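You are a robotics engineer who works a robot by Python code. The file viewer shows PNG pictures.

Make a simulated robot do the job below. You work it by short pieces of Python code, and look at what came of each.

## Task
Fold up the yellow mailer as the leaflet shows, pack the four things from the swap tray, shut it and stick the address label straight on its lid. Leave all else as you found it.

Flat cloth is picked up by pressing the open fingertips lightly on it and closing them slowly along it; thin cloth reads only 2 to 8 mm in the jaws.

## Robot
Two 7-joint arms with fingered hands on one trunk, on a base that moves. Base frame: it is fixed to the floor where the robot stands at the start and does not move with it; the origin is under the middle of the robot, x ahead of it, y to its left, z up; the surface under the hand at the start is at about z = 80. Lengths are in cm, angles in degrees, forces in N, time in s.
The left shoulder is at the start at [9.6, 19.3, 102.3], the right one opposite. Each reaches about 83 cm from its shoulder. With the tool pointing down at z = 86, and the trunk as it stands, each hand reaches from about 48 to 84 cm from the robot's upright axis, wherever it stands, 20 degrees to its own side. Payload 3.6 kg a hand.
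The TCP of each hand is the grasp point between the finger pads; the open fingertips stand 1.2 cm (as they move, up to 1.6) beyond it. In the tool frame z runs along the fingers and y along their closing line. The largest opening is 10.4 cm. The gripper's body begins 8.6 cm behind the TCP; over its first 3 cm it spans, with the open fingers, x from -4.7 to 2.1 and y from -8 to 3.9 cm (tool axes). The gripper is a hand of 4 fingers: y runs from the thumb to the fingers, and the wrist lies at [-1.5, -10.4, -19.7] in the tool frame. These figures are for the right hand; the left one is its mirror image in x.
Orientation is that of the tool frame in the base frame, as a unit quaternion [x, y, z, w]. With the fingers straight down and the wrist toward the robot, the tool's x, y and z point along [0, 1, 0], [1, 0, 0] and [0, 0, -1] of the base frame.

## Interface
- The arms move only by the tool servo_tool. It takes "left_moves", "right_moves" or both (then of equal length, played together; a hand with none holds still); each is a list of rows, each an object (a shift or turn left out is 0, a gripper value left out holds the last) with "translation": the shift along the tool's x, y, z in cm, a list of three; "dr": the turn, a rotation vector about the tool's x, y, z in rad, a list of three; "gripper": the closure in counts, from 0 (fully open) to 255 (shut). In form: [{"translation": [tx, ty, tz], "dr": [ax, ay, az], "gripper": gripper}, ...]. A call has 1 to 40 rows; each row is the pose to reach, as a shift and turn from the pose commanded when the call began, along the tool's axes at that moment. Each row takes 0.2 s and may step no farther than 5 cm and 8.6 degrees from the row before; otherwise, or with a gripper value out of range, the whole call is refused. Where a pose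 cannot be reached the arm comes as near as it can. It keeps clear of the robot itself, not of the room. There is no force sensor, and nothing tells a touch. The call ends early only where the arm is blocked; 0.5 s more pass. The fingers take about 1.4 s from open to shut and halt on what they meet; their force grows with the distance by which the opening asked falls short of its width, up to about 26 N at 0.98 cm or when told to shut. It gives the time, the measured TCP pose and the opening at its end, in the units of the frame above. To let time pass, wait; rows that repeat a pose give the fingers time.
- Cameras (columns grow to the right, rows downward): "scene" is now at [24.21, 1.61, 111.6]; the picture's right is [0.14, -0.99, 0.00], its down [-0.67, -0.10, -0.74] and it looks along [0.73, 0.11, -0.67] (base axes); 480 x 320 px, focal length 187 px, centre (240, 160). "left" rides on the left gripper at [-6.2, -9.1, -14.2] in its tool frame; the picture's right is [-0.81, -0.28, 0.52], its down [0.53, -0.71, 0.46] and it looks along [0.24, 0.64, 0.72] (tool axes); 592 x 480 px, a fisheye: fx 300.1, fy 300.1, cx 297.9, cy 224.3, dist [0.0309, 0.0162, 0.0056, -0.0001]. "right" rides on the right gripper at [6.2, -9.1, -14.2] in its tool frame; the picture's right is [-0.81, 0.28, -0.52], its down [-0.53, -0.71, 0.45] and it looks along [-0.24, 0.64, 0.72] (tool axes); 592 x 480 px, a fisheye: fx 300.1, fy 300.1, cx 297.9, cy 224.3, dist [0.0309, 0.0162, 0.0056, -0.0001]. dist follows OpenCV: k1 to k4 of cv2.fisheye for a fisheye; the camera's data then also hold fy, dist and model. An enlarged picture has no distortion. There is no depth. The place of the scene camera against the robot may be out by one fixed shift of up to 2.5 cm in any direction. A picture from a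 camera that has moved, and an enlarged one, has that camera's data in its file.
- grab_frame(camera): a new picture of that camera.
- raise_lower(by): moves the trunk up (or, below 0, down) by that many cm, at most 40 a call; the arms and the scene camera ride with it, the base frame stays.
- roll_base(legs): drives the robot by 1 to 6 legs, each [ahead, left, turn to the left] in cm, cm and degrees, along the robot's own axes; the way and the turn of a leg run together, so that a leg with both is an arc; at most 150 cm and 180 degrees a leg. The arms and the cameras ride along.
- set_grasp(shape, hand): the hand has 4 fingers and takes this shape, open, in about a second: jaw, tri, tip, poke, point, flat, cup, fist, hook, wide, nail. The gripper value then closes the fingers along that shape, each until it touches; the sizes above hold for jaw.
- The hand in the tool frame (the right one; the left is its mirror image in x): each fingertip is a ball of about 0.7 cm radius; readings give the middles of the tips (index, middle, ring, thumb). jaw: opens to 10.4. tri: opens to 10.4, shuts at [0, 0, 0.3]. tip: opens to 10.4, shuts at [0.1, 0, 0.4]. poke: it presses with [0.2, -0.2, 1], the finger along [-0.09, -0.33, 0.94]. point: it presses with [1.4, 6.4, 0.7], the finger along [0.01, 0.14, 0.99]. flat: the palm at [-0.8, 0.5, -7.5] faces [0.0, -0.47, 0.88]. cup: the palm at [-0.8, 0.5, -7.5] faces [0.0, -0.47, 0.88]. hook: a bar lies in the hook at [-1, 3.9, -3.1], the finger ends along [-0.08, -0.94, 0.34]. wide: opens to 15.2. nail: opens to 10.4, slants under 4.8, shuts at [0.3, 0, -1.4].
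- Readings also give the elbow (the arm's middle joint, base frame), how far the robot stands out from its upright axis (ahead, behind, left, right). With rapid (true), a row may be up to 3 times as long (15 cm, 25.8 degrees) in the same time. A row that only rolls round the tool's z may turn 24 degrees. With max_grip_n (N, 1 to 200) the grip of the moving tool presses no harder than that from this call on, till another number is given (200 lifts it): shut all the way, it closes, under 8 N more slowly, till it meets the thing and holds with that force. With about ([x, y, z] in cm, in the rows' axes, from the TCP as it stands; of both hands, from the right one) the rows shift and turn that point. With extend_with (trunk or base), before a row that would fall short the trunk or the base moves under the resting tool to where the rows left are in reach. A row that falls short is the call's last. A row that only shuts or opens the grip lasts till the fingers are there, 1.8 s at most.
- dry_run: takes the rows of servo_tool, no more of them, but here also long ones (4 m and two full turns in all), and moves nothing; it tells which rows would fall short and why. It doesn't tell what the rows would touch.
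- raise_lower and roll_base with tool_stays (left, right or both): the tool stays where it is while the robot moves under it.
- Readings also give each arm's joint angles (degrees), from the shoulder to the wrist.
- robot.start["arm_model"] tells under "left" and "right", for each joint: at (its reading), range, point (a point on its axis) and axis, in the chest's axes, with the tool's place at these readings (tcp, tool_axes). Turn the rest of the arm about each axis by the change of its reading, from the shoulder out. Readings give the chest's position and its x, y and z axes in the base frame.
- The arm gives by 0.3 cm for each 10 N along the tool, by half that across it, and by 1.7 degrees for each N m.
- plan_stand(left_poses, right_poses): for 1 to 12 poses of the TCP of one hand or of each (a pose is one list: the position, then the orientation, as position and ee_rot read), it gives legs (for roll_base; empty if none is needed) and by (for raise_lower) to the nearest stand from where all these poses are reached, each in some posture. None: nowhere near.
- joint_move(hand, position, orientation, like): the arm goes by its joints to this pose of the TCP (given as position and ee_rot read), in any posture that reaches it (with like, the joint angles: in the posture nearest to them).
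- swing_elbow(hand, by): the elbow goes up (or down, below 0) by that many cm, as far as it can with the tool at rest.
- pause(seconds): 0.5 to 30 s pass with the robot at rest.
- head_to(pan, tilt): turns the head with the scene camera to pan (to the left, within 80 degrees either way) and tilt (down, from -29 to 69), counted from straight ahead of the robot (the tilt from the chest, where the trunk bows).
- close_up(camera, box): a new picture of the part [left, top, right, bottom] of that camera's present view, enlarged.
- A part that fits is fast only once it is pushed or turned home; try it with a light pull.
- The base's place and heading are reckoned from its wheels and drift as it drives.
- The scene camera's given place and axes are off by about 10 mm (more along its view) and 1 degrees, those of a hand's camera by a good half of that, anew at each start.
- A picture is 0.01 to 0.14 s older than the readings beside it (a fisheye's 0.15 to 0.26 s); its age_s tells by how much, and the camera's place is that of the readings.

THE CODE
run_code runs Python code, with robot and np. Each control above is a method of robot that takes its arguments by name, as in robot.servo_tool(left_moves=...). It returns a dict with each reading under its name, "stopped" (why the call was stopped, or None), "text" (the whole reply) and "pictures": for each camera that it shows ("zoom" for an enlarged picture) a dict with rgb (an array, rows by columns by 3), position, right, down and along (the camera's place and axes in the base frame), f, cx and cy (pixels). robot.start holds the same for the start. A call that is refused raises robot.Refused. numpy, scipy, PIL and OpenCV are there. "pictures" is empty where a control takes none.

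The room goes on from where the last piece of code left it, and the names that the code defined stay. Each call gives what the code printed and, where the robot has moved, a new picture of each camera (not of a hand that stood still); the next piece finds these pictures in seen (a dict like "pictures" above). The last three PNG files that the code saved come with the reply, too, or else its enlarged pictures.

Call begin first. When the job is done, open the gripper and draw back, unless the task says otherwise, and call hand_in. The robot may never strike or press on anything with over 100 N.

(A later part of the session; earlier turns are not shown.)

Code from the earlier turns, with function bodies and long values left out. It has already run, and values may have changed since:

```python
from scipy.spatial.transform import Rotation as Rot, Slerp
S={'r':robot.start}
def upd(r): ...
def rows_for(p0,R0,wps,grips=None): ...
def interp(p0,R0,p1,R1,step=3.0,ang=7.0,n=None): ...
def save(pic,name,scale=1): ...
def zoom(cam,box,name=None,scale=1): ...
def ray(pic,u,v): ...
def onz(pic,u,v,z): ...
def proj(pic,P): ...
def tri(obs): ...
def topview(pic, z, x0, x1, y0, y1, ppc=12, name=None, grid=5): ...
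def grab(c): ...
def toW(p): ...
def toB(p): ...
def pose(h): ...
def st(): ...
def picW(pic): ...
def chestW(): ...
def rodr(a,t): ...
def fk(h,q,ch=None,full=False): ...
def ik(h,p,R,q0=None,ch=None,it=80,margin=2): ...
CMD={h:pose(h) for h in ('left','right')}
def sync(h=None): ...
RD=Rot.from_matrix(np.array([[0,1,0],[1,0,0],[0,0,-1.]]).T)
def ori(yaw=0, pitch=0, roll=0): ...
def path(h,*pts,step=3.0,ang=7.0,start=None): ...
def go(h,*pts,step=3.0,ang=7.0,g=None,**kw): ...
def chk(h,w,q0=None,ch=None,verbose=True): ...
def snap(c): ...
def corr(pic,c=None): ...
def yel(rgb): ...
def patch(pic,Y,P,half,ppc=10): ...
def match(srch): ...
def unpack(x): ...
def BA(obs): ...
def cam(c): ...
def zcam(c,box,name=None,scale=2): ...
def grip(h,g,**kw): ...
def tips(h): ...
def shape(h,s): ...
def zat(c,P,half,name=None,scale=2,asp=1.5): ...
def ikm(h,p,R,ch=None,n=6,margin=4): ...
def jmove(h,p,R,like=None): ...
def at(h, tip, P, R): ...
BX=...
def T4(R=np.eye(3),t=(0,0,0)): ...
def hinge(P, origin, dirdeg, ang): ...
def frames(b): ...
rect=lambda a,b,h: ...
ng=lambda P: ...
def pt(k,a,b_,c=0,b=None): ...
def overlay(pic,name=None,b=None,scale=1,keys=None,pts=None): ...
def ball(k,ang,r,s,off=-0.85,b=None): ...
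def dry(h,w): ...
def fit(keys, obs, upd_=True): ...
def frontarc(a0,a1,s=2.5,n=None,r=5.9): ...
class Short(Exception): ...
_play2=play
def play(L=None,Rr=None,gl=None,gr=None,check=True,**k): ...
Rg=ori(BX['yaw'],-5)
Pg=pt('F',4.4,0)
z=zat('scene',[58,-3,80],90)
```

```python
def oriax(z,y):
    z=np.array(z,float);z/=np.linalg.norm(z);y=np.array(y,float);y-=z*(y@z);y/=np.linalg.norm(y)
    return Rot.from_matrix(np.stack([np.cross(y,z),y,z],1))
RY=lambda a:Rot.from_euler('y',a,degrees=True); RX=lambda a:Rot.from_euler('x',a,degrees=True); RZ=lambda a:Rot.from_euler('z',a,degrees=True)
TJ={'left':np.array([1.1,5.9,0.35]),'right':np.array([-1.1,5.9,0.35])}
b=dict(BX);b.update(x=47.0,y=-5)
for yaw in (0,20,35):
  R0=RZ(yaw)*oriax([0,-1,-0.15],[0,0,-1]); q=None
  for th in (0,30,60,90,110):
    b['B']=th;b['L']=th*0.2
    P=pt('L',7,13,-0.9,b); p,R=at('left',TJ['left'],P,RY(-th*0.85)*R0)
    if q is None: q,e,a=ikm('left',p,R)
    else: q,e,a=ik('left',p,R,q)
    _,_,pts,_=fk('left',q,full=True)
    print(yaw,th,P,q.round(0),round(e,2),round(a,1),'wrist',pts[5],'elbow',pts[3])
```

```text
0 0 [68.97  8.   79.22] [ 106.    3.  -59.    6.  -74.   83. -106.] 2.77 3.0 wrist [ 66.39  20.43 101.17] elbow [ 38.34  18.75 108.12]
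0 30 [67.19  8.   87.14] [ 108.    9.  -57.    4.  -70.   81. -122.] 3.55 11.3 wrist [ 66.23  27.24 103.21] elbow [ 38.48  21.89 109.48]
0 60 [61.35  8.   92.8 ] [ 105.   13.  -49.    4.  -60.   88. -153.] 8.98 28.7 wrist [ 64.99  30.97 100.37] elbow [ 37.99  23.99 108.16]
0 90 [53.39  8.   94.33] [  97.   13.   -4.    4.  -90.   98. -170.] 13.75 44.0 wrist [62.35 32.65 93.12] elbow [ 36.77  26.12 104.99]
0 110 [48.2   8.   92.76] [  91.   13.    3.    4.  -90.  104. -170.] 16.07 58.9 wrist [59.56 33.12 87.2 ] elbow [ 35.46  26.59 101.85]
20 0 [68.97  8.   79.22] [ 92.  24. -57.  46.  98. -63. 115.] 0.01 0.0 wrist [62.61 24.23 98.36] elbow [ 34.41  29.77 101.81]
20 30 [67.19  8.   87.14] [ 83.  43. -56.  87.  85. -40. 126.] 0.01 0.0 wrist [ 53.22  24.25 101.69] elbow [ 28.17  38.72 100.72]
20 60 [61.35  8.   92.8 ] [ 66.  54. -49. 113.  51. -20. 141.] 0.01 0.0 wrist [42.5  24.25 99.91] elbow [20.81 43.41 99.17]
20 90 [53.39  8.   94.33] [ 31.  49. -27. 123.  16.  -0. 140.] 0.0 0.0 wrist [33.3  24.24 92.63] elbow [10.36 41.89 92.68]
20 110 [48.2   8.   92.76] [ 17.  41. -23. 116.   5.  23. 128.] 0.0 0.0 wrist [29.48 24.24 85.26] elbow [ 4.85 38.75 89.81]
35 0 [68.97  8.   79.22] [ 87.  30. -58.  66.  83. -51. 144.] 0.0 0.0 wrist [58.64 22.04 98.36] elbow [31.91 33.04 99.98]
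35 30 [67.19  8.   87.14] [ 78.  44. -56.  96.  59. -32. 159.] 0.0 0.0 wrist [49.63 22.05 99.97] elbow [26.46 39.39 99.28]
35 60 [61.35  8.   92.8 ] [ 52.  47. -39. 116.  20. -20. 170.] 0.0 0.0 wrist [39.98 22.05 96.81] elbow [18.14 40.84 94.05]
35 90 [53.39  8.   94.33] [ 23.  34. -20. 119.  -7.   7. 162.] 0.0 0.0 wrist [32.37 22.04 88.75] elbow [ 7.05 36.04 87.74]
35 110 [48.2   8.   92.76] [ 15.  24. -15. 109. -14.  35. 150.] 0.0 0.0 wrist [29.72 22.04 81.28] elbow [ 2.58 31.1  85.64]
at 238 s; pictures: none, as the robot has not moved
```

```python
shape('left','jaw')
R0=RZ(25)*oriax([0,-1,-0.15],[0,0,-1])
p,R=at('left',TJ['left'],[64,17,92],R0)
q,e,a=ik('left',p,R,[83,43,-56,87,85,-40,126]); print(p,q,e,a)
w=path('left',([56,24,106],ori(-30,0)),(p+np.array([0,0,6]),R),(p,R)); chk('left',w)
go('right',[39.8,-5,84.6],step=1.5)
go('right',([41,-5,91],ori(0,-13)),([43,-5,97],ori(0,-20)),step=1.5)
play(L=w)
st()
```

```text
[65.22 16.99 97.89] [ 95.25  47.7  -54.58  77.27 100.56 -69.04 134.64] 0.001431838373439821 0.003673330802424602
left worst 0.00 cm 0.0 deg q [108.  51. -76.  77. 113. -60. 132.]
right at [39.76 -5.03 84.53] err [-0.04 -0.03 -0.07] 0.4 deg w 0.02
right at [43.2  -5.01 96.98] err [ 0.2  -0.01 -0.02] 0.5 deg w 0.02
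left at [65.37 17.01 98.05] err [0.15 0.03 0.16] 0.2 deg w 9.55
left [65.37 17.01 98.05] y [-0.06  0.14 -0.99] z [ 0.42 -0.89 -0.15] w 9.55 jaw J [108.5, 50.9, -76.5, 76.4, 113.5, -60.1, 131.3] elb [ 29.16  41.8  110.48]
right [43.22 -5.   96.95] y [ 0.94 -0.   -0.35] z [-0.35 -0.   -0.94] w 0.02 jaw J [128.5, 35.3, -89.9, 119.3, 81.8, -89.5, 84.0] elb [ 34.64 -34.91 118.16]
t 248.7 base [2.34, -24.07, 17.0] trunk [-37.5, 16.1] chest [  5.8    0.08 115.16]
at 249 s; pictures: scene, right, left
```

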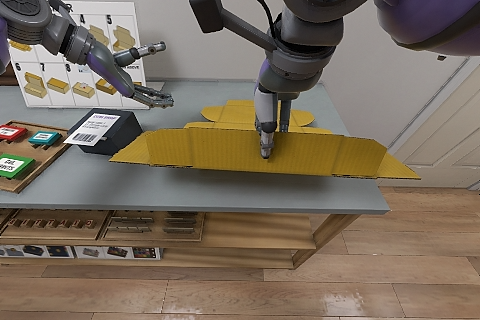

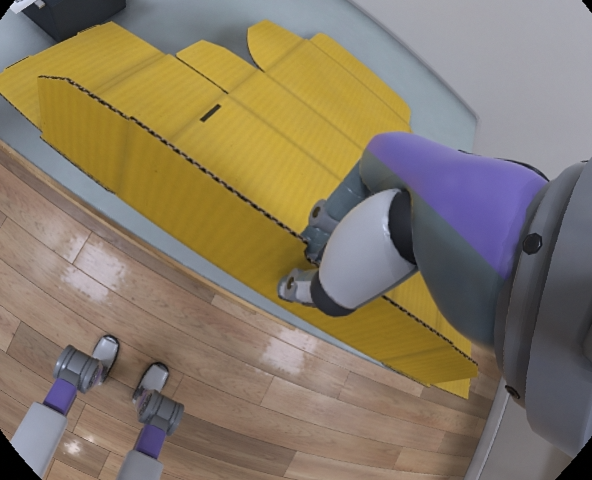

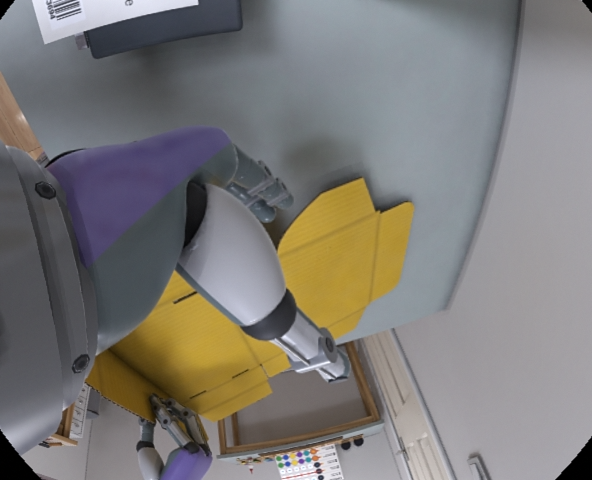

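```python
pl=cam('left');pr=cam('right')
print('flap far corner',tri([(pl,363,178),(pr,266,19)]))
print('tuck corner',tri([(pl,409,202),(pr,319,33)]))
print('tuck crease',tri([(pl,380,211),(pr,310,40)]))
BX.update(x=48.8,y=-5,z=90.3,pitch=20,B=3,L=3,T=3,F=96)
fit(['x','y','z','pitch','yaw','B','L','T','roll'],[(pl,1,'DL',6.35,-12.1,363,178),(pr,1,'DL',6.35,-12.1,266,19),(pl,1,'T',6.4,10.2,410,203),(pr,1,'T',6.4,10.2,319,33),(pr,1,'floor',4.05,11.52,210,113),(pr,1,'IL',7.05,-7.13,111,22),(pr,1,'floor',-7.7,11.8,116,194),(pr,1,'eBL',7.25,-5.7,203,41),(pl,1,'floor',4.05,11.52,184,296),(pr,1,'IR',7.05,-7.13,467,398)])
overlay(pl,'a.png',scale=1.4);overlay(pr,'b.png',scale=1.4)
for k,a,b_ in [('DL',6.35,-12.1),('DL',6.35,-6.7),('DL',3.3,-1.9),('DL',0,0),('eBL',7.25,-5.7),('T',6.75,9),('IL',7.05,-7.13)]: print(k,pt(k,a,b_))
```

```text
flap far corner (array([75.17, 11.03, 82.77]), [0.17103146175135467, 0.17103146175136308])
tuck corner (array([82.68,  3.77, 80.58]), [0.048882936852254, 0.0488829368522413])
tuck crease (array([78.04,  4.14, 81.59]), [0.35218498337068, 0.3521849833706662])
{'x': 48.53, 'y': -5.18, 'z': 90.58, 'pitch': 22.91, 'yaw': -2.4, 'B': 7.94, 'L': -0.18, 'T': -3.81, 'roll': 1.09} res cm [0.18 0.21 0.65 0.35 0.25 0.14 0.16 0.2  0.4  0.29]
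DL [75.16 11.1  82.85]
DL [69.95 11.33 84.26]
DL [65.17  8.49 85.46]
DL [63.18  5.28 85.9 ]
eBL [62.05 13.3  86.45]
T [83.88  2.28 79.76]
IL [56.43 21.71 88.29]
at 251 s; pictures: a.png, b.png
```

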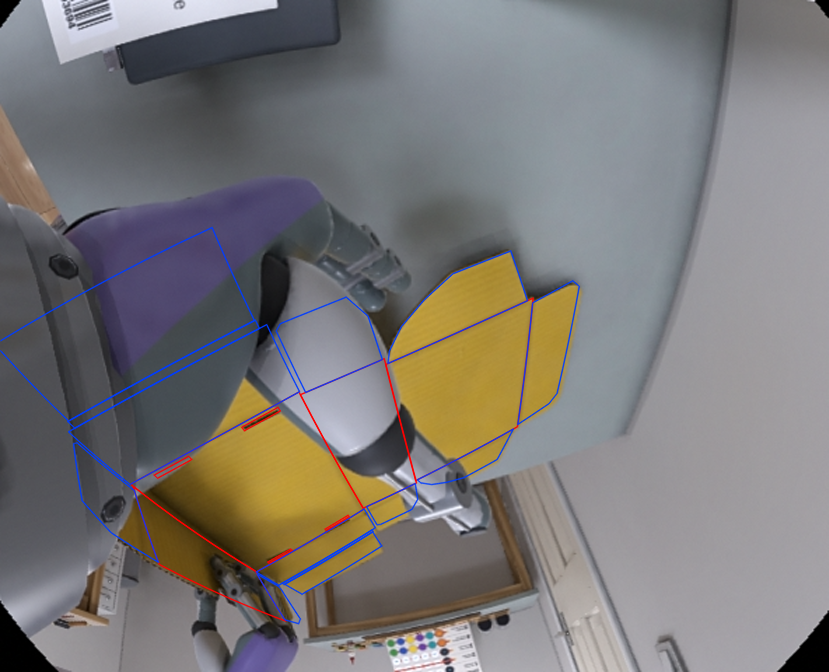

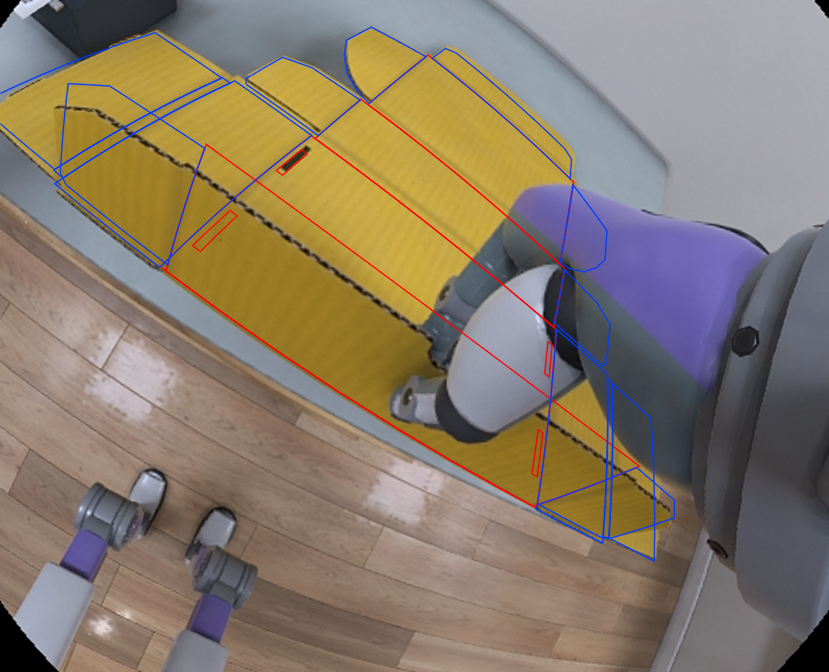

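```python
R0=RZ(22)*oriax([0,-1,-0.05],[0,0,-1])
w=path('left',at('left',TJ['left'],[68,15,88],R0),at('left',TJ['left'],[68.5,14,81.8],R0),at('left',TJ['left'],[71,7,81.7],R0),step=1.5)
_,q=chk('left',w); print(fk('left',q,full=True)[2][3:])
play(L=w); print(tips('left'))
```

```text
left worst 0.00 cm 0.0 deg q [ 99.  24. -74.  42. 119. -55. 109.]
[[ 35.44  29.73 104.5 ]
 [ 44.81  29.95 102.15]
 [ 63.41  24.68  99.03]
 [ 65.    20.77  95.5 ]]
left at [72.18  7.3  87.8 ] err [ 0.18 -0.17  0.19] 0.3 deg w 9.55
[[72.75  7.57 82.02]
 [71.12  6.81 81.93]
 [69.55  6.46 81.95]
 [72.39  6.88 93.77]]
at 256 s; pictures: scene, left
```

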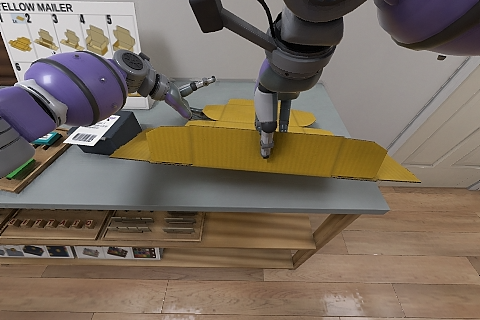

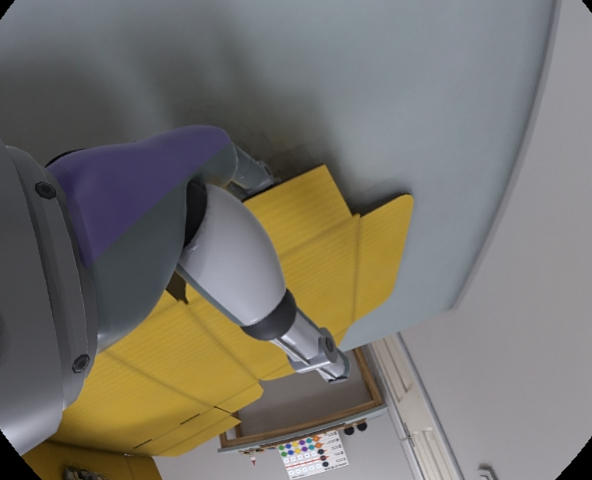

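```python
play(path('left',CMD['left'][0]+np.array([-0.5,0,0]),step=0.06),path('right',([41,-5,91],ori(0,-13)),([39.8,-5,84.7],ori(0,-5)),step=1.3),quiet=True)
grip('right',110,quiet=True)
go('right',([41.5,-6,91.5],ori(15,-12)),([47,-9,93],ori(55,-5)),([48.5,-9,90],ori(80,0)),quiet=True)
grip('right',50,quiet=True)
BX.update(x=47,y=-5,z=80.5,pitch=-3,B=0,L=0,T=0,F=96,yaw=-2,roll=0)
overlay(cam('right'),'a.png',scale=1.4)
```

```text
at 267 s; pictures: scene, right, left, a.png
```

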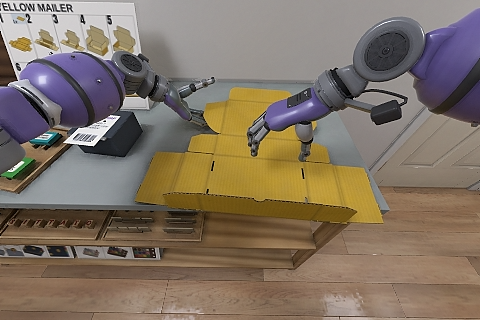

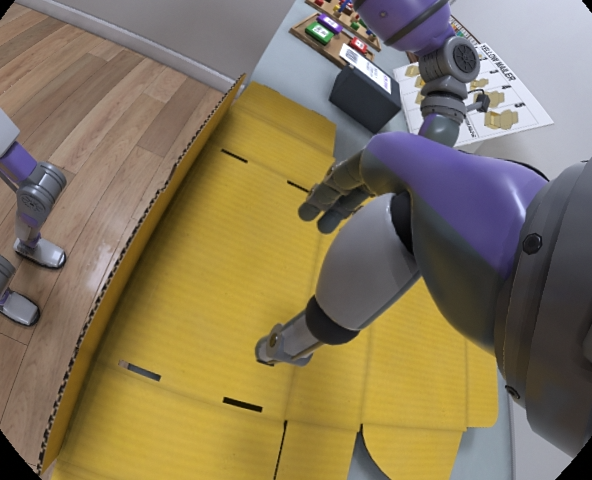

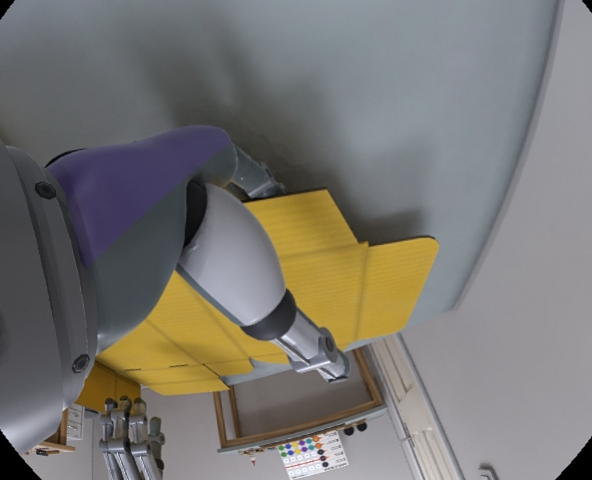

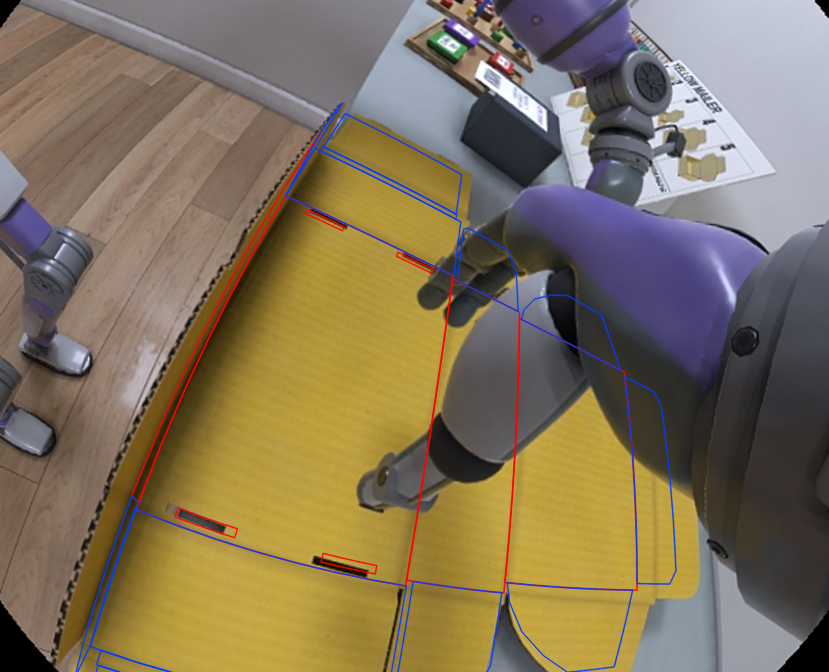

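```python
go('right',[48.5,-9,83],quiet=True); go('right',[48.5,-9,80.75],step=0.6)
print(tips('right'))
go('left',at('left',TJ['left'],[69.8,6.5,85],RY(-12)*R0),step=1)
BX.update(x=46.8,y=-5,z=80.12,pitch=0,B=15,L=3,yaw=-3,DL=10)
z=zat('scene',[55,-3,82],90); overlay(z,'a.png',scale=2)
pl=cam('left');overlay(pl,'b.png',scale=1.4)
```

```text
right at [48.65 -9.02 81.41] err [ 0.15 -0.02  0.66] 0.5 deg w 8.1
[[ 48.98  -4.    81.  ]
 [ 50.69  -4.48  81.16]
 [ 52.27  -4.7   81.44]
 [ 47.75 -13.93  81.03]]
left at [69.48  6.97 90.9 ] err [-0.06  0.01 -0.09] 0.7 deg w 9.47
at 275 s; pictures: scene, right, left, a.png, b.png
```

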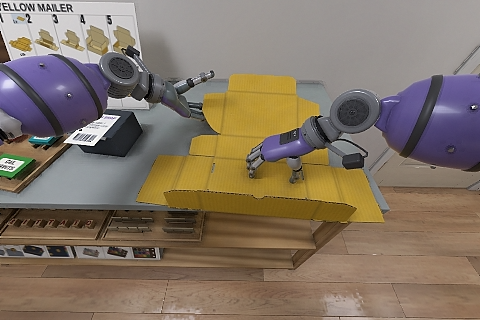

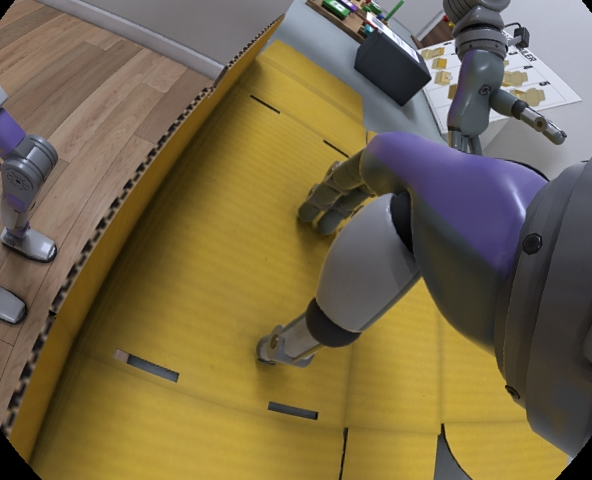

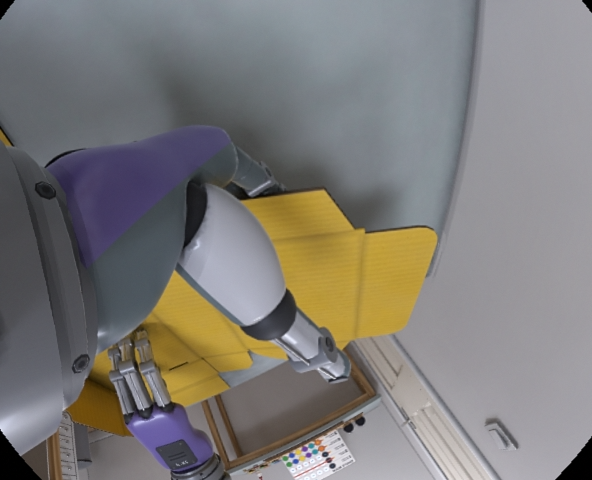

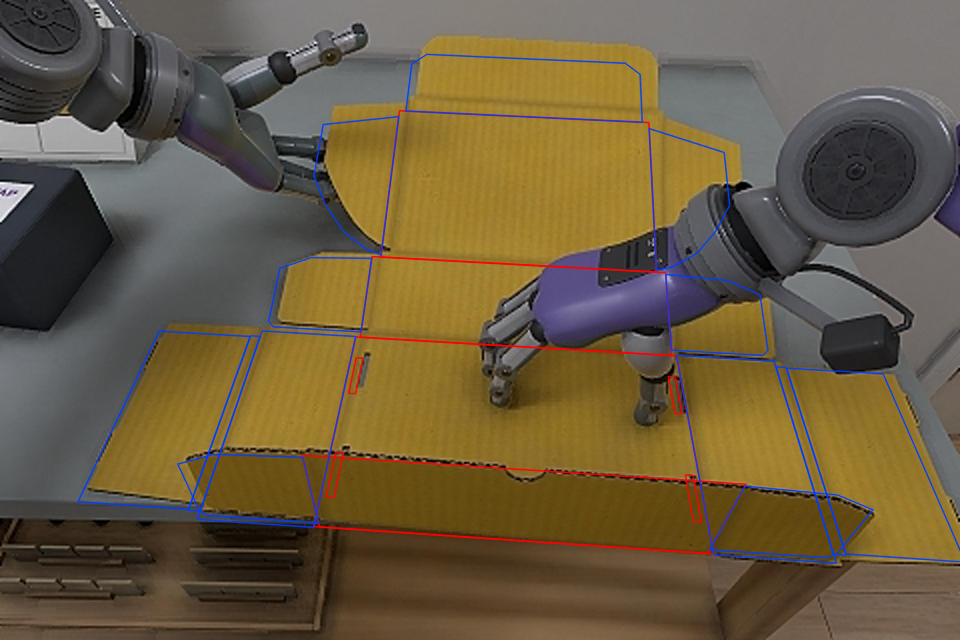

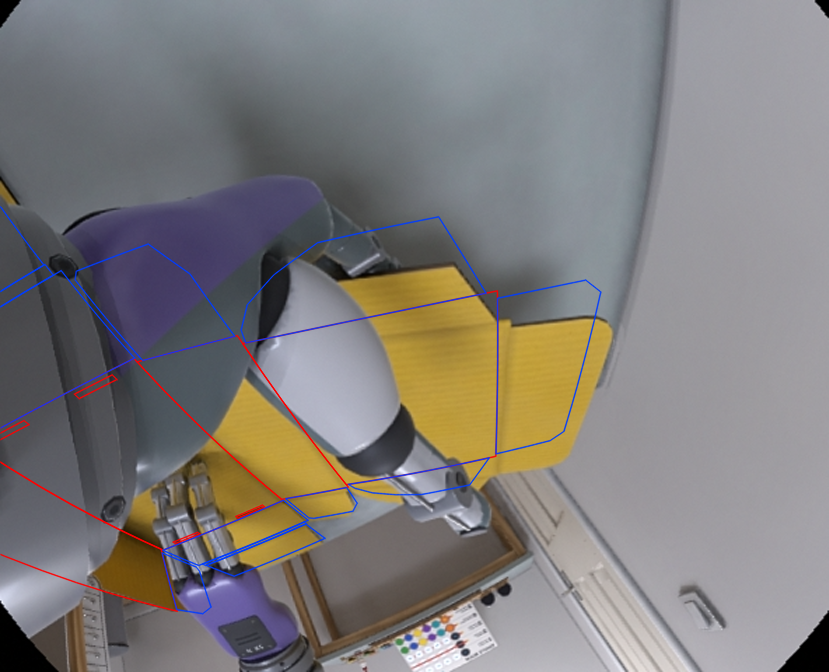

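```python
fit(['x','y','yaw','B','L'],[(z,2,'floor',4.05,11.52,365,370),(z,2,'IL',7.05,7.13,88,491),(z,2,'IL',7.05,-7.13,166,322),(z,2,'floor',-7.7,-11.8,712,555),(z,2,'L',14.96,11.08,405,97),(z,2,'L',14.96,-11.08,660,108),(z,2,'L',0,11.08,388,250)])
def lidarc(t0,t1,n=None):
    out=[]
    for th in np.linspace(t0,t1,n or int(abs(t1-t0)/4)+2):
        b=dict(BX);b['B']=th;b['L']=np.interp(th,[0,40],[0,12])
        out.append(at('left',TJ['left'],pt('L',8,9.3,-1.1,b),RY(-np.interp(th,[0,20,60,100],[0,18,55,75]))*R0))
    return out
print(tips('left')[1],[ (w[0]+w[1].apply(TJ['left'])).round(1) for w in lidarc(20,60,3)])
go('left',lidarc(20,20,1)[0],step=0.8)
play(L=lidarc(20,60))
BX.update(B=60,L=12,DL=25)
z=zat('scene',[55,-3,88],100); overlay(z,'a.png',scale=2)
print(pose('right')[0]-CMD['right'][0])
```

```text
{'x': 47.1, 'y': -5.39, 'yaw': -3.73, 'B': 18.68, 'L': 3.43} res cm [0.21 0.13 0.27 0.29 0.17 0.19 0.05]
[69.68  6.52 84.94] [array([69.9,  2.4, 85.1]), array([66.7,  2.7, 90.4]), array([62.5,  2.9, 93.7])]
left at [69.01  2.9  90.78] err [ 0.03 -0.01 -0.27] 0.7 deg w 9.43
left at [58.28  3.54 98.21] err [0.02 0.14 0.32] 0.3 deg w 9.46
[ 0.1  -0.09  0.71]
at 282 s; pictures: scene, left, a.png
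```

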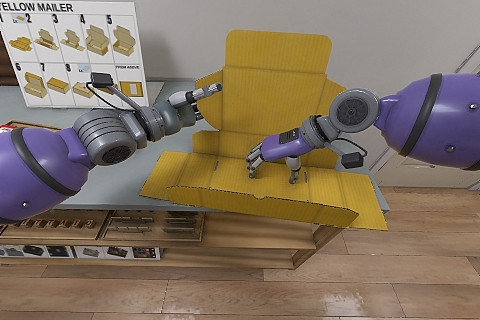

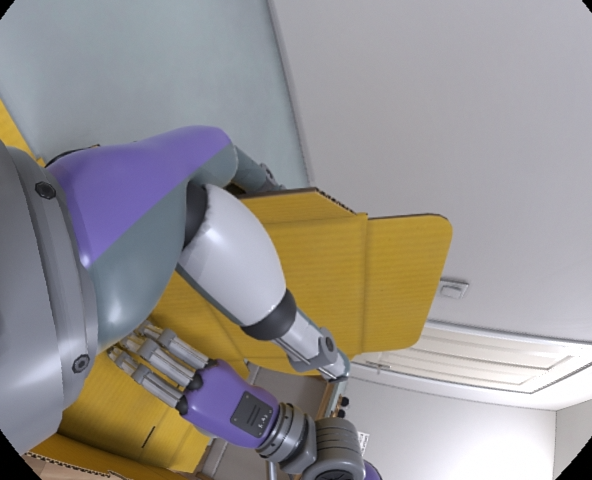

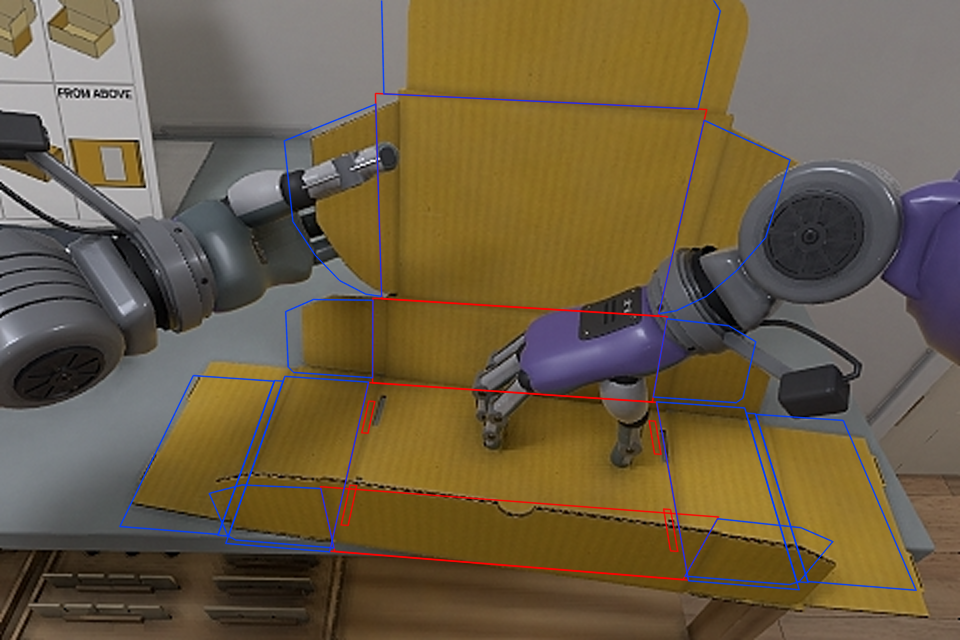

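```python
fit(['x','y','yaw','B','L'],[(z,2,'floor',4.05,11.52,380,410),(z,2,'floor',4.05,-11.52,665,446),(z,2,'IL',7.05,7.13,132,503),(z,2,'IL',7.05,-7.13,206,362),(z,2,'IR',7.05,-7.13,927,614),(z,2,'L',14.96,11.08,398,89),(z,2,'L',14.96,-11.08,733,115),(z,2,'L',0,11.08,395,293)])
def lidarc(t0,t1,n=None,s=9.9):
    out=[]
    for th in np.linspace(t0,t1,n or int(abs(t1-t0)/5)+2):
        b=dict(BX);b['B']=th;b['L']=13
        out.append(at('left',TJ['left'],pt('L',8,s,-1.1,b),RY(-np.interp(th,[0,20,60,100],[0,18,55,72]))*R0))
    return out
print(tips('left')[1],[ (w[0]+w[1].apply(TJ['left'])).round(1) for w in lidarc(60,88,3)])
play(L=lidarc(62,88))
z1=zat('scene',[52,-3,92],110); save(z1,'a.png',1.6)
print(pose('right')[0]-CMD['right'][0])
play(L=lidarc(88,38))
BX.update(B=52,L=3)
z=zat('scene',[55,-3,88],110); overlay(z,'b.png',scale=2)
```

```text
{'x': 47.08, 'y': -5.86, 'yaw': -7.25, 'B': 62.32, 'L': 9.91} res cm [0.13 0.12 0.17 0.42 0.1  0.09 0.07 0.16]
[62.51  3.05 94.01] [array([62.9,  2.1, 93.7]), array([59.5,  2.5, 95. ]), array([55.8,  3. , 95.4])]
left at [50.81  3.57 99.08] err [0.08 0.09 0.39] 0.6 deg w 9.75
[-0.05  0.01  0.63]
left at [64.85  2.01 95.46] err [-0.11  0.02 -0.09] 0.4 deg w 9.75
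at 289 s; pictures: scene, left, a.png, b.png
```

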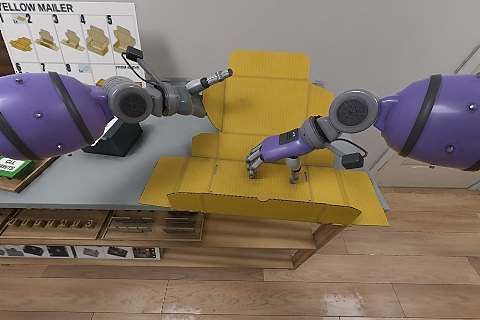

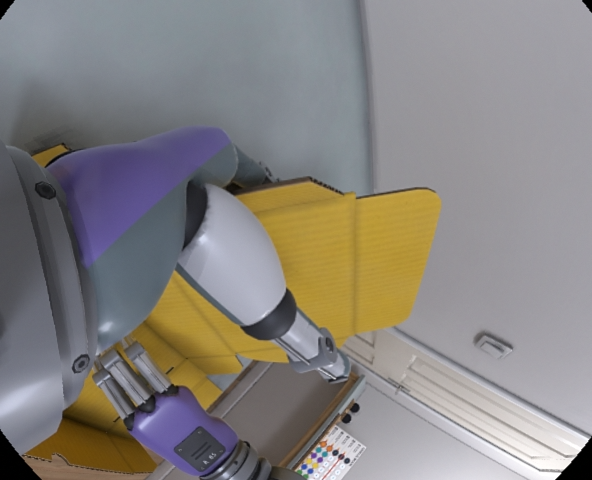

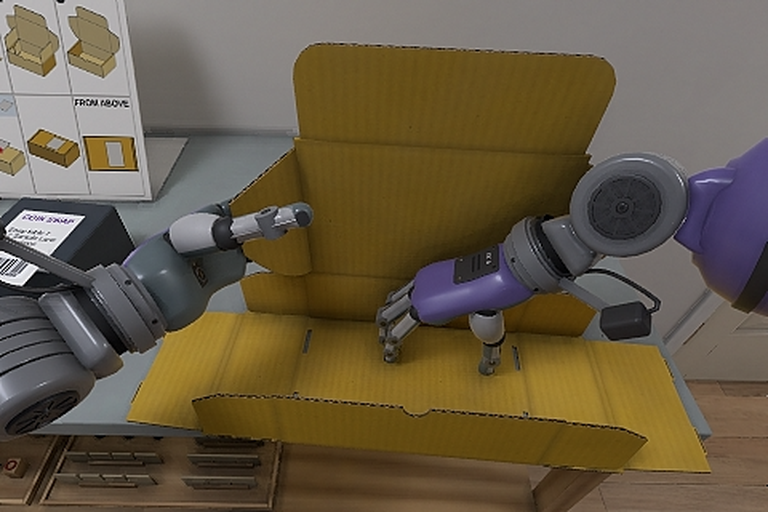

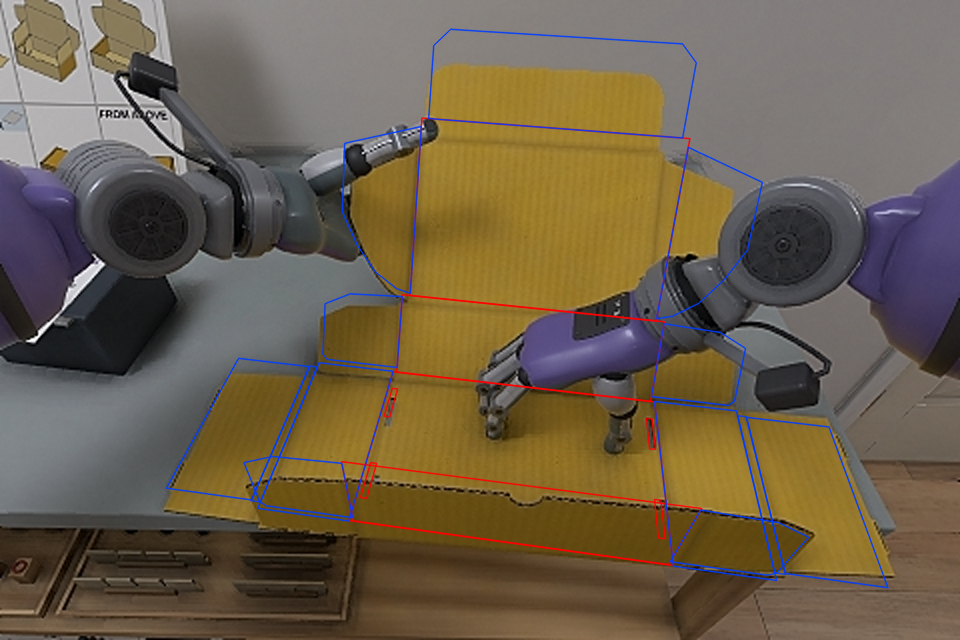

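```python
fit(['x','y','yaw','B','L'],[(z,2,'floor',4.05,11.52,389,411),(z,2,'floor',4.05,-11.52,650,433),(z,2,'IL',7.05,7.13,165,511),(z,2,'IL',7.05,-7.13,232,373),(z,2,'IR',7.05,-7.13,893,576),(z,2,'L',14.96,11.08,420,139),(z,2,'L',14.96,-11.08,663,152),(z,2,'L',0,11.08,402,303)])
go('right',[48.5,-9,84],[48,-12,92],quiet=True)
Rh=RZ(15)*RX(15)*RD
print(Rh.as_matrix()[:,2])
Ph=pt('IR',2.0,1.5); print(Ph)
go('right',(Ph+np.array([0,-3,12]),Rh),Ph+np.array([0,0,3]),quiet=True,g=70)
print(tips('right'))
z=zat('scene',[52,-8,88],110); overlay(z,'b.png',scale=2)
```

```text
{'x': 46.57, 'y': -6.16, 'yaw': -4.31, 'B': 52.64, 'L': -13.95} res cm [0.08 0.19 0.15 0.17 0.03 0.25 0.15 0.23]
[-0.07  0.25 -0.97]
[ 46.4  -28.36  80.12]
[[ 50.7  -26.59  82.96]
 [ 51.18 -28.24  82.44]
 [ 51.66 -29.86  82.4 ]
 [ 42.   -29.49  82.89]]
at 297 s; pictures: scene, right, b.png
```

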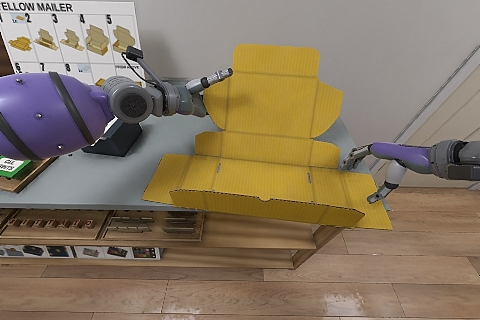

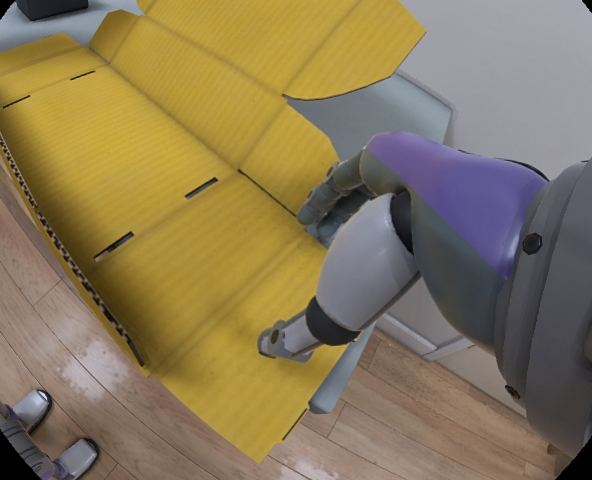

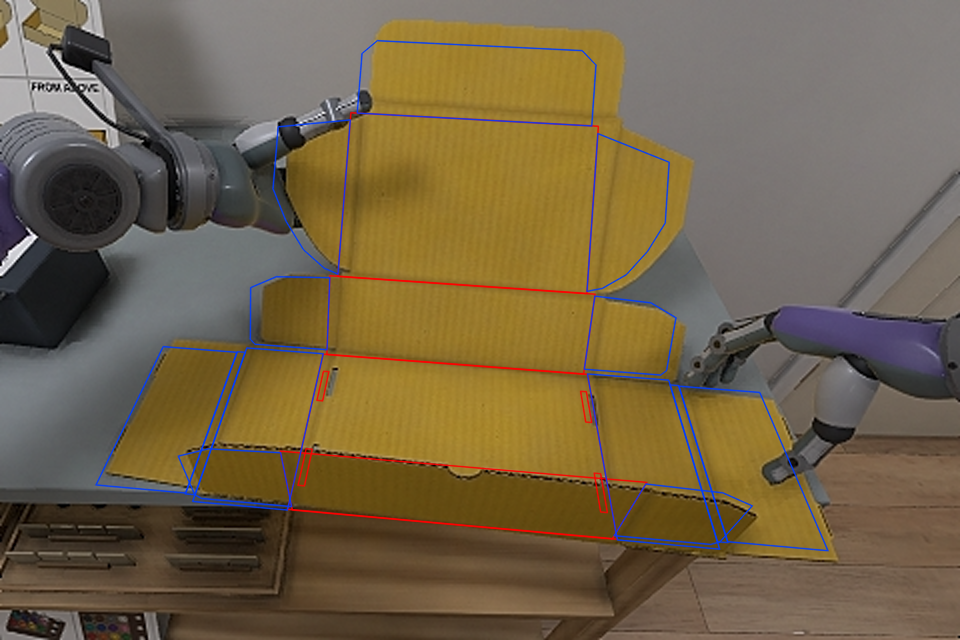

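```python
p,R=CMD['left']
go('left',p+R.apply([0,1.0,-4]),p+R.apply([0,1.0,-11]),quiet=True)
go('right',CMD['right'][0]+np.array([0,0,10]),quiet=True)
z=zat('scene',[52,-8,88],110); save(z,'a.png',2)
pl=cam('left');pr=cam('right')
```

```text
at 303 s; pictures: scene, right, left, a.png
```

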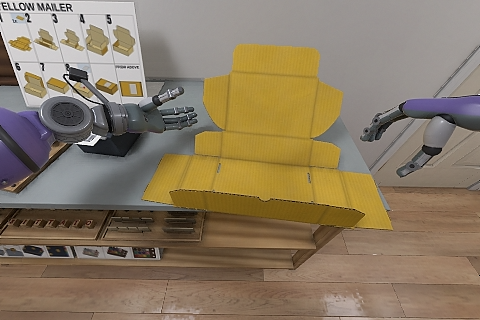

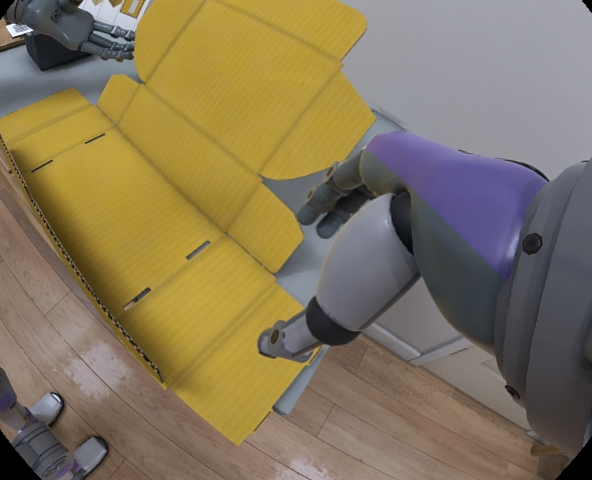

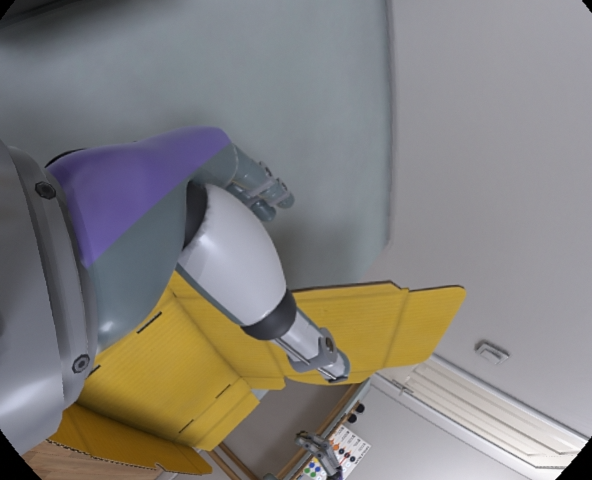

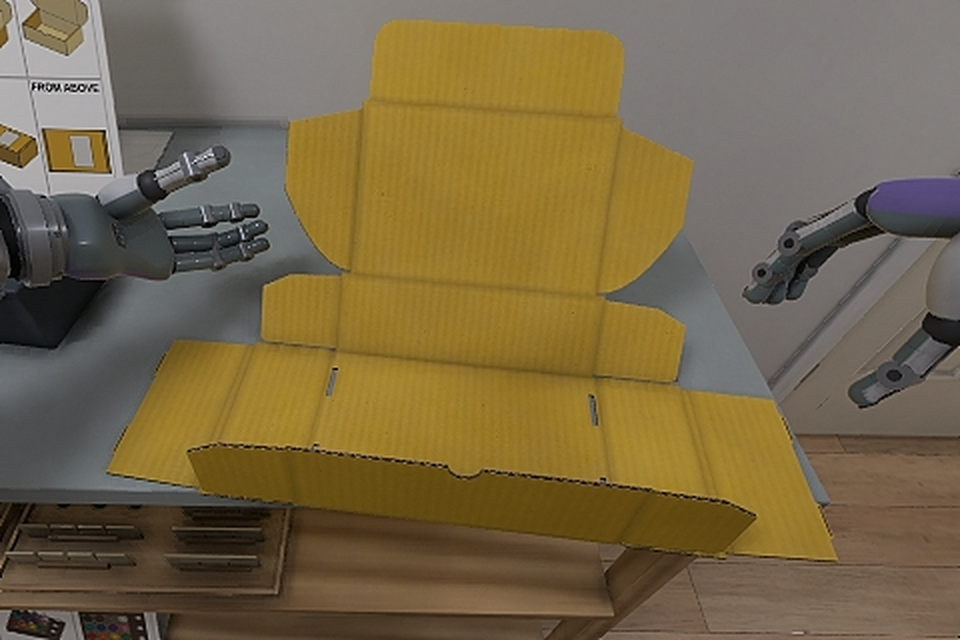

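```python
fit(['x','y','yaw','B','L','F','DL','DR','T'],[(z,2,'floor',4.05,11.52,333,381),(z,2,'floor',4.05,-11.52,593,410),(z,2,'IL',7.05,7.13,107,471),(z,2,'IL',7.05,-7.13,176,340),(z,2,'IR',7.05,-7.13,837,559),(z,2,'L',14.96,11.08,364,100),(z,2,'L',14.96,-11.08,621,117),(z,2,'L',0,11.08,349,270),(z,2,'DL',6.35,-12.1,288,121),(z,2,'DR',6.35,12.1,694,161),(pl,1,'DL',6.35,-12.1,391,281),(pr,1,'DR',6.35,12.1,376,117),(pr,1,'L',0,-11.08,259,175),(pr,1,'L',14.96,-11.08,342,64),(pr,1,'floor',4.05,-11.52,198,250),(z,2,'F',7.28,0,465,468),(z,2,'eFL',7.25,5.7,188,451),(z,2,'eFR',7.25,-5.7,756,514),(pr,1,'T',6.4,-10.1,366,19),(pl,1,'T',6.4,10.1,464,288)])
Rg=ori(BX['yaw'],-5); Pg=pt('F',4.4,0); print(Pg)
grip('right',120,quiet=True)
go('right',([46,-20,97],ori(10,-5)),(Pg+np.array([1,0,7.5]),Rg),quiet=True)
go('right',(Pg,Rg),step=1.5)
grip('right',255,max_grip_n=18)
go('right',(np.array([42.8,-3,84.55]),ori(0,-5)),step=1,ang=2)
grip('right',120,quiet=True)
go('right',[43.5,-3,92],([47,-20,95],ori(15,0)),quiet=True)
BX.update(x=50.1,y=-3,yaw=0)
z=zat('scene',[54,-5,88],110); overlay(z,'a.png',scale=2)
```

```text
{'x': 46.64, 'y': -6.7, 'yaw': -6.1, 'B': 46.69, 'L': 3.54, 'F': 94.77, 'DL': 28.92, 'DR': 0.97, 'T': 1.29} res cm [0.21 0.11 0.3  0.21 0.19 0.22 0.08 0.29 0.02 0.27 0.05 0.15 0.15 0.19 0.15 0.08 0.3  0.3  0.46 0.53]
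[39.35 -5.92 84.5 ]
right at [39.44 -5.96 84.46] err [ 0.09 -0.04 -0.04] 0.5 deg w 5.45
right at [39.44 -5.95 84.46] err [ 0.09 -0.03 -0.04] 0.5 deg w 0.02
right at [42.76 -3.27 84.39] err [-0.04 -0.27 -0.16] 0.6 deg w 0.02
at 320 s; pictures: scene, right, a.png
```

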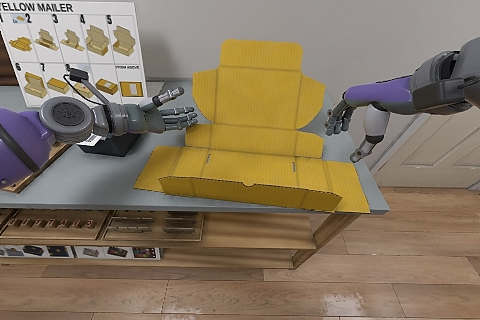

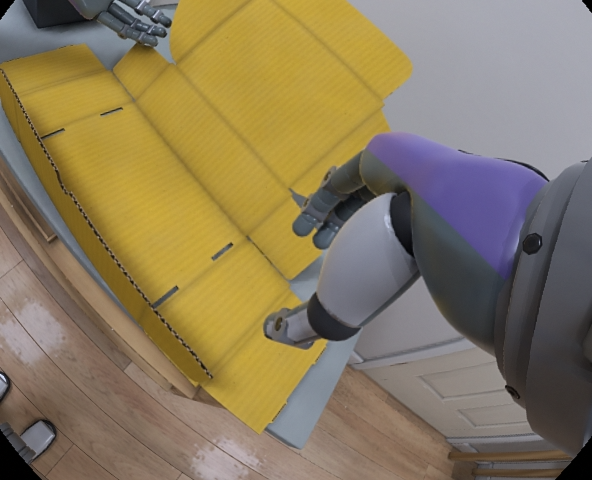

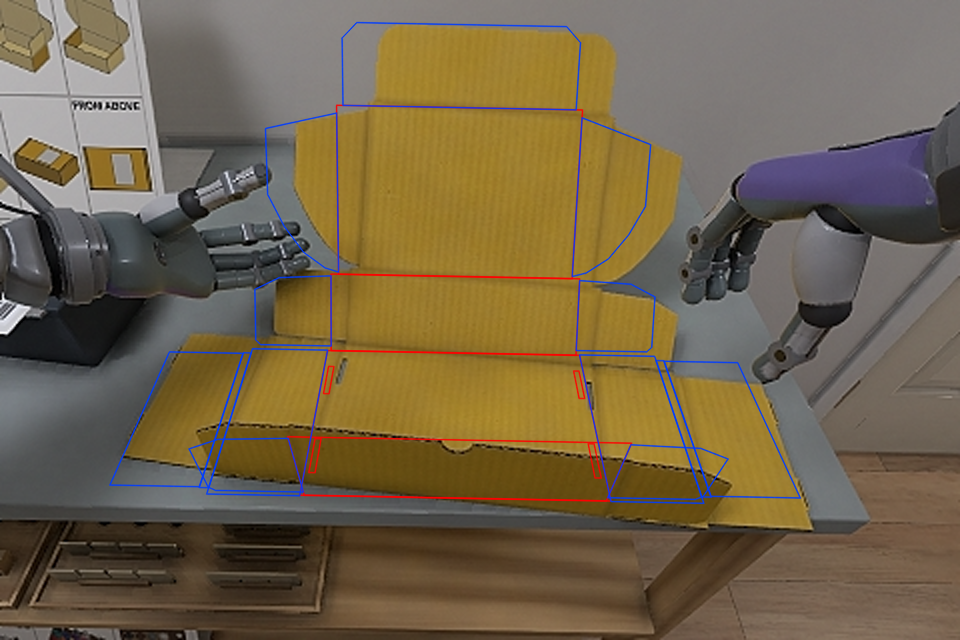

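```python
fit(['x','y','yaw'],[(z,2,'floor',4.05,11.52,342,370),(z,2,'floor',4.05,-11.52,590,396),(z,2,'IL',7.05,7.13,124,455),(z,2,'IL',7.05,-7.13,189,335),(z,2,'IR',7.05,-7.13,811,529)])
Rh=RZ(10)*RX(12)*RD
Ph=pt('IR',2.0,0.5); print(Ph)
go('right',(Ph+np.array([0,-2,12]),Rh),Ph+np.array([0,0,3]),quiet=True,g=60)
go('right',Ph+np.array([0,0,0.75]),step=0.6); print(tips('right'))
R0=RZ(14)*oriax([0,-1,-0.15],[0,0,-1])
def lidarc(t0,t1,n=None,s=11.0,d=(8,8),off=-1.0,Lf=lambda th:np.interp(th,[47,75,130],[4,15,17])):
    out=[]; n=n or int(abs(t1-t0)/6)+2
    for th,dd in zip(np.linspace(t0,t1,n),np.linspace(d[0],d[1],n)):
        b=dict(BX);b['B']=th;b['L']=Lf(th)
        out.append(at('left',TJ['left'],pt('L',dd,s,off,b),RY(-np.interp(th,[0,20,60,100,130],[0,18,55,80,95]))*R0))
    return out
w0=lidarc(47,47,1,off=-2.0)[0]
w=path('left',(w0[0]+w0[1].apply([0,0,-7]),w0[1]),w0,step=1.5)
_,q=chk('left',w); _,q=chk('left',lidarc(47,130),q); print(fk('left',q,full=True)[2][3:])
play(L=w)
z=zat('scene',[54,-5,88],110); overlay(z,'a.png',scale=2)
```

```text
{'x': 50.03, 'y': -3.57, 'yaw': -5.47} res cm [0.17 0.17 0.24 0.31 0.03]
[ 48.42 -25.66  80.12]
right at [ 48.7  -25.74  81.62] err [ 0.28 -0.08  0.75] 1.2 deg w 7.96
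[[ 53.13 -24.25  81.42]
 [ 53.34 -26.    81.24]
 [ 53.7  -27.53  81.17]
 [ 44.05 -26.51  81.22]]
left worst 0.00 cm 0.0 deg q [ 96.  43. -77.  85.  94. -20. 111.]
left worst 0.01 cm 0.0 deg q [ 18.  42. -25. 115.   5.  22. 123.]
[[ 5.12 39.46 90.1 ]
 [13.3  35.61 86.66]
 [29.29 24.49 84.62]
 [33.12 20.76 85.9 ]]
left at [67.07  5.19 95.76] err [-0.03 -0.11  0.24] 0.3 deg w 9.75
at 328 s; pictures: scene, right, left, a.png
```

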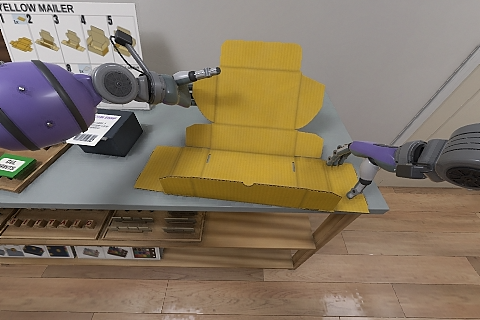

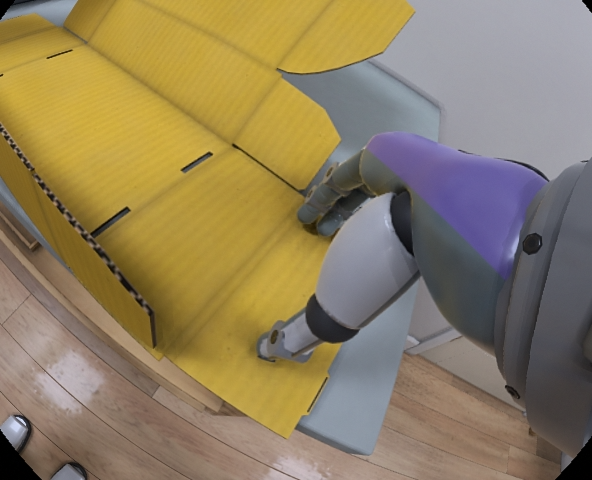

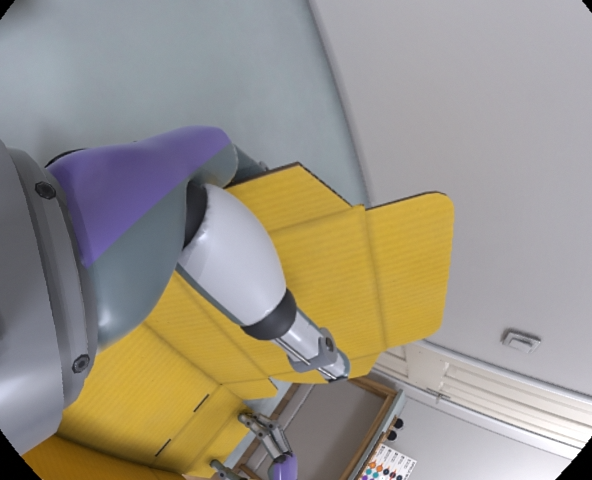

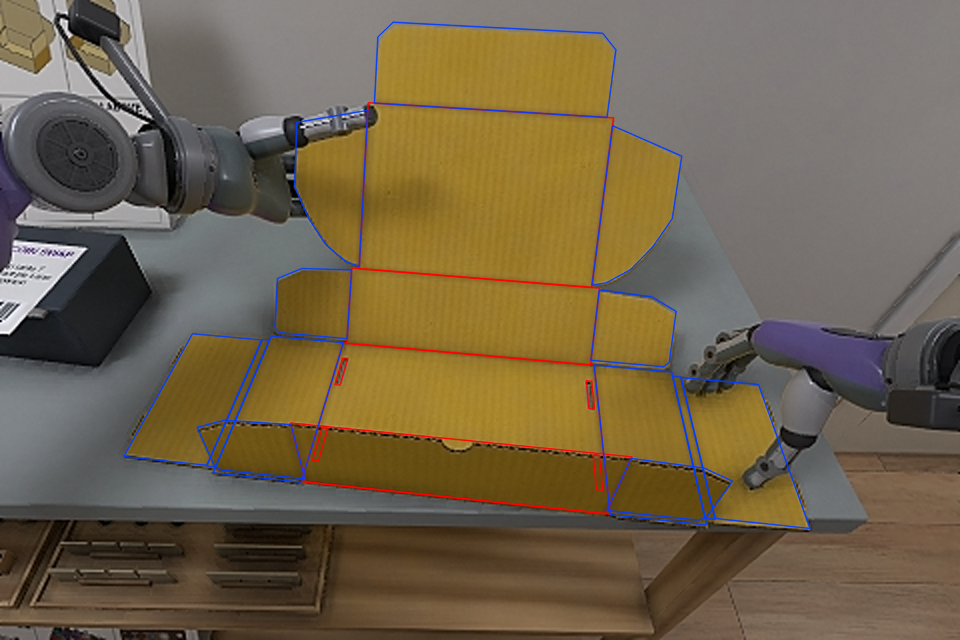

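```python
def lidarc(t0,t1,n=None,s=11.0,d=(8,8),off=-1.0,Lf=lambda th:np.interp(th,[47,75,130],[4,15,17])):
    out=[]; n=n or int(abs(t1-t0)/6)+2
    for th,dd in zip(np.linspace(t0,t1,n),np.linspace(d[0],d[1],n)):
        b=dict(BX);b['B']=th;b['L']=Lf(th)
        out.append(at('left',TJ['left'],pt('L',dd,s,off,b),RY(-np.interp(th,[0,20,60,100,130],[0,18,55,76,86]))*R0))
    return out
play(L=lidarc(47,108,d=(8,7)))
BX.update(B=108,L=16)
z=zat('scene',[52,-5,90],115); overlay(z,'a.png',scale=2)
pr=cam('right');overlay(pr,'b.png',scale=1.4)
```

```text
left at [48.03  6.81 95.69] err [ 0.15 -0.1  -0.02] 0.5 deg w 9.82
at 334 s; pictures: scene, left, a.png, b.png
```

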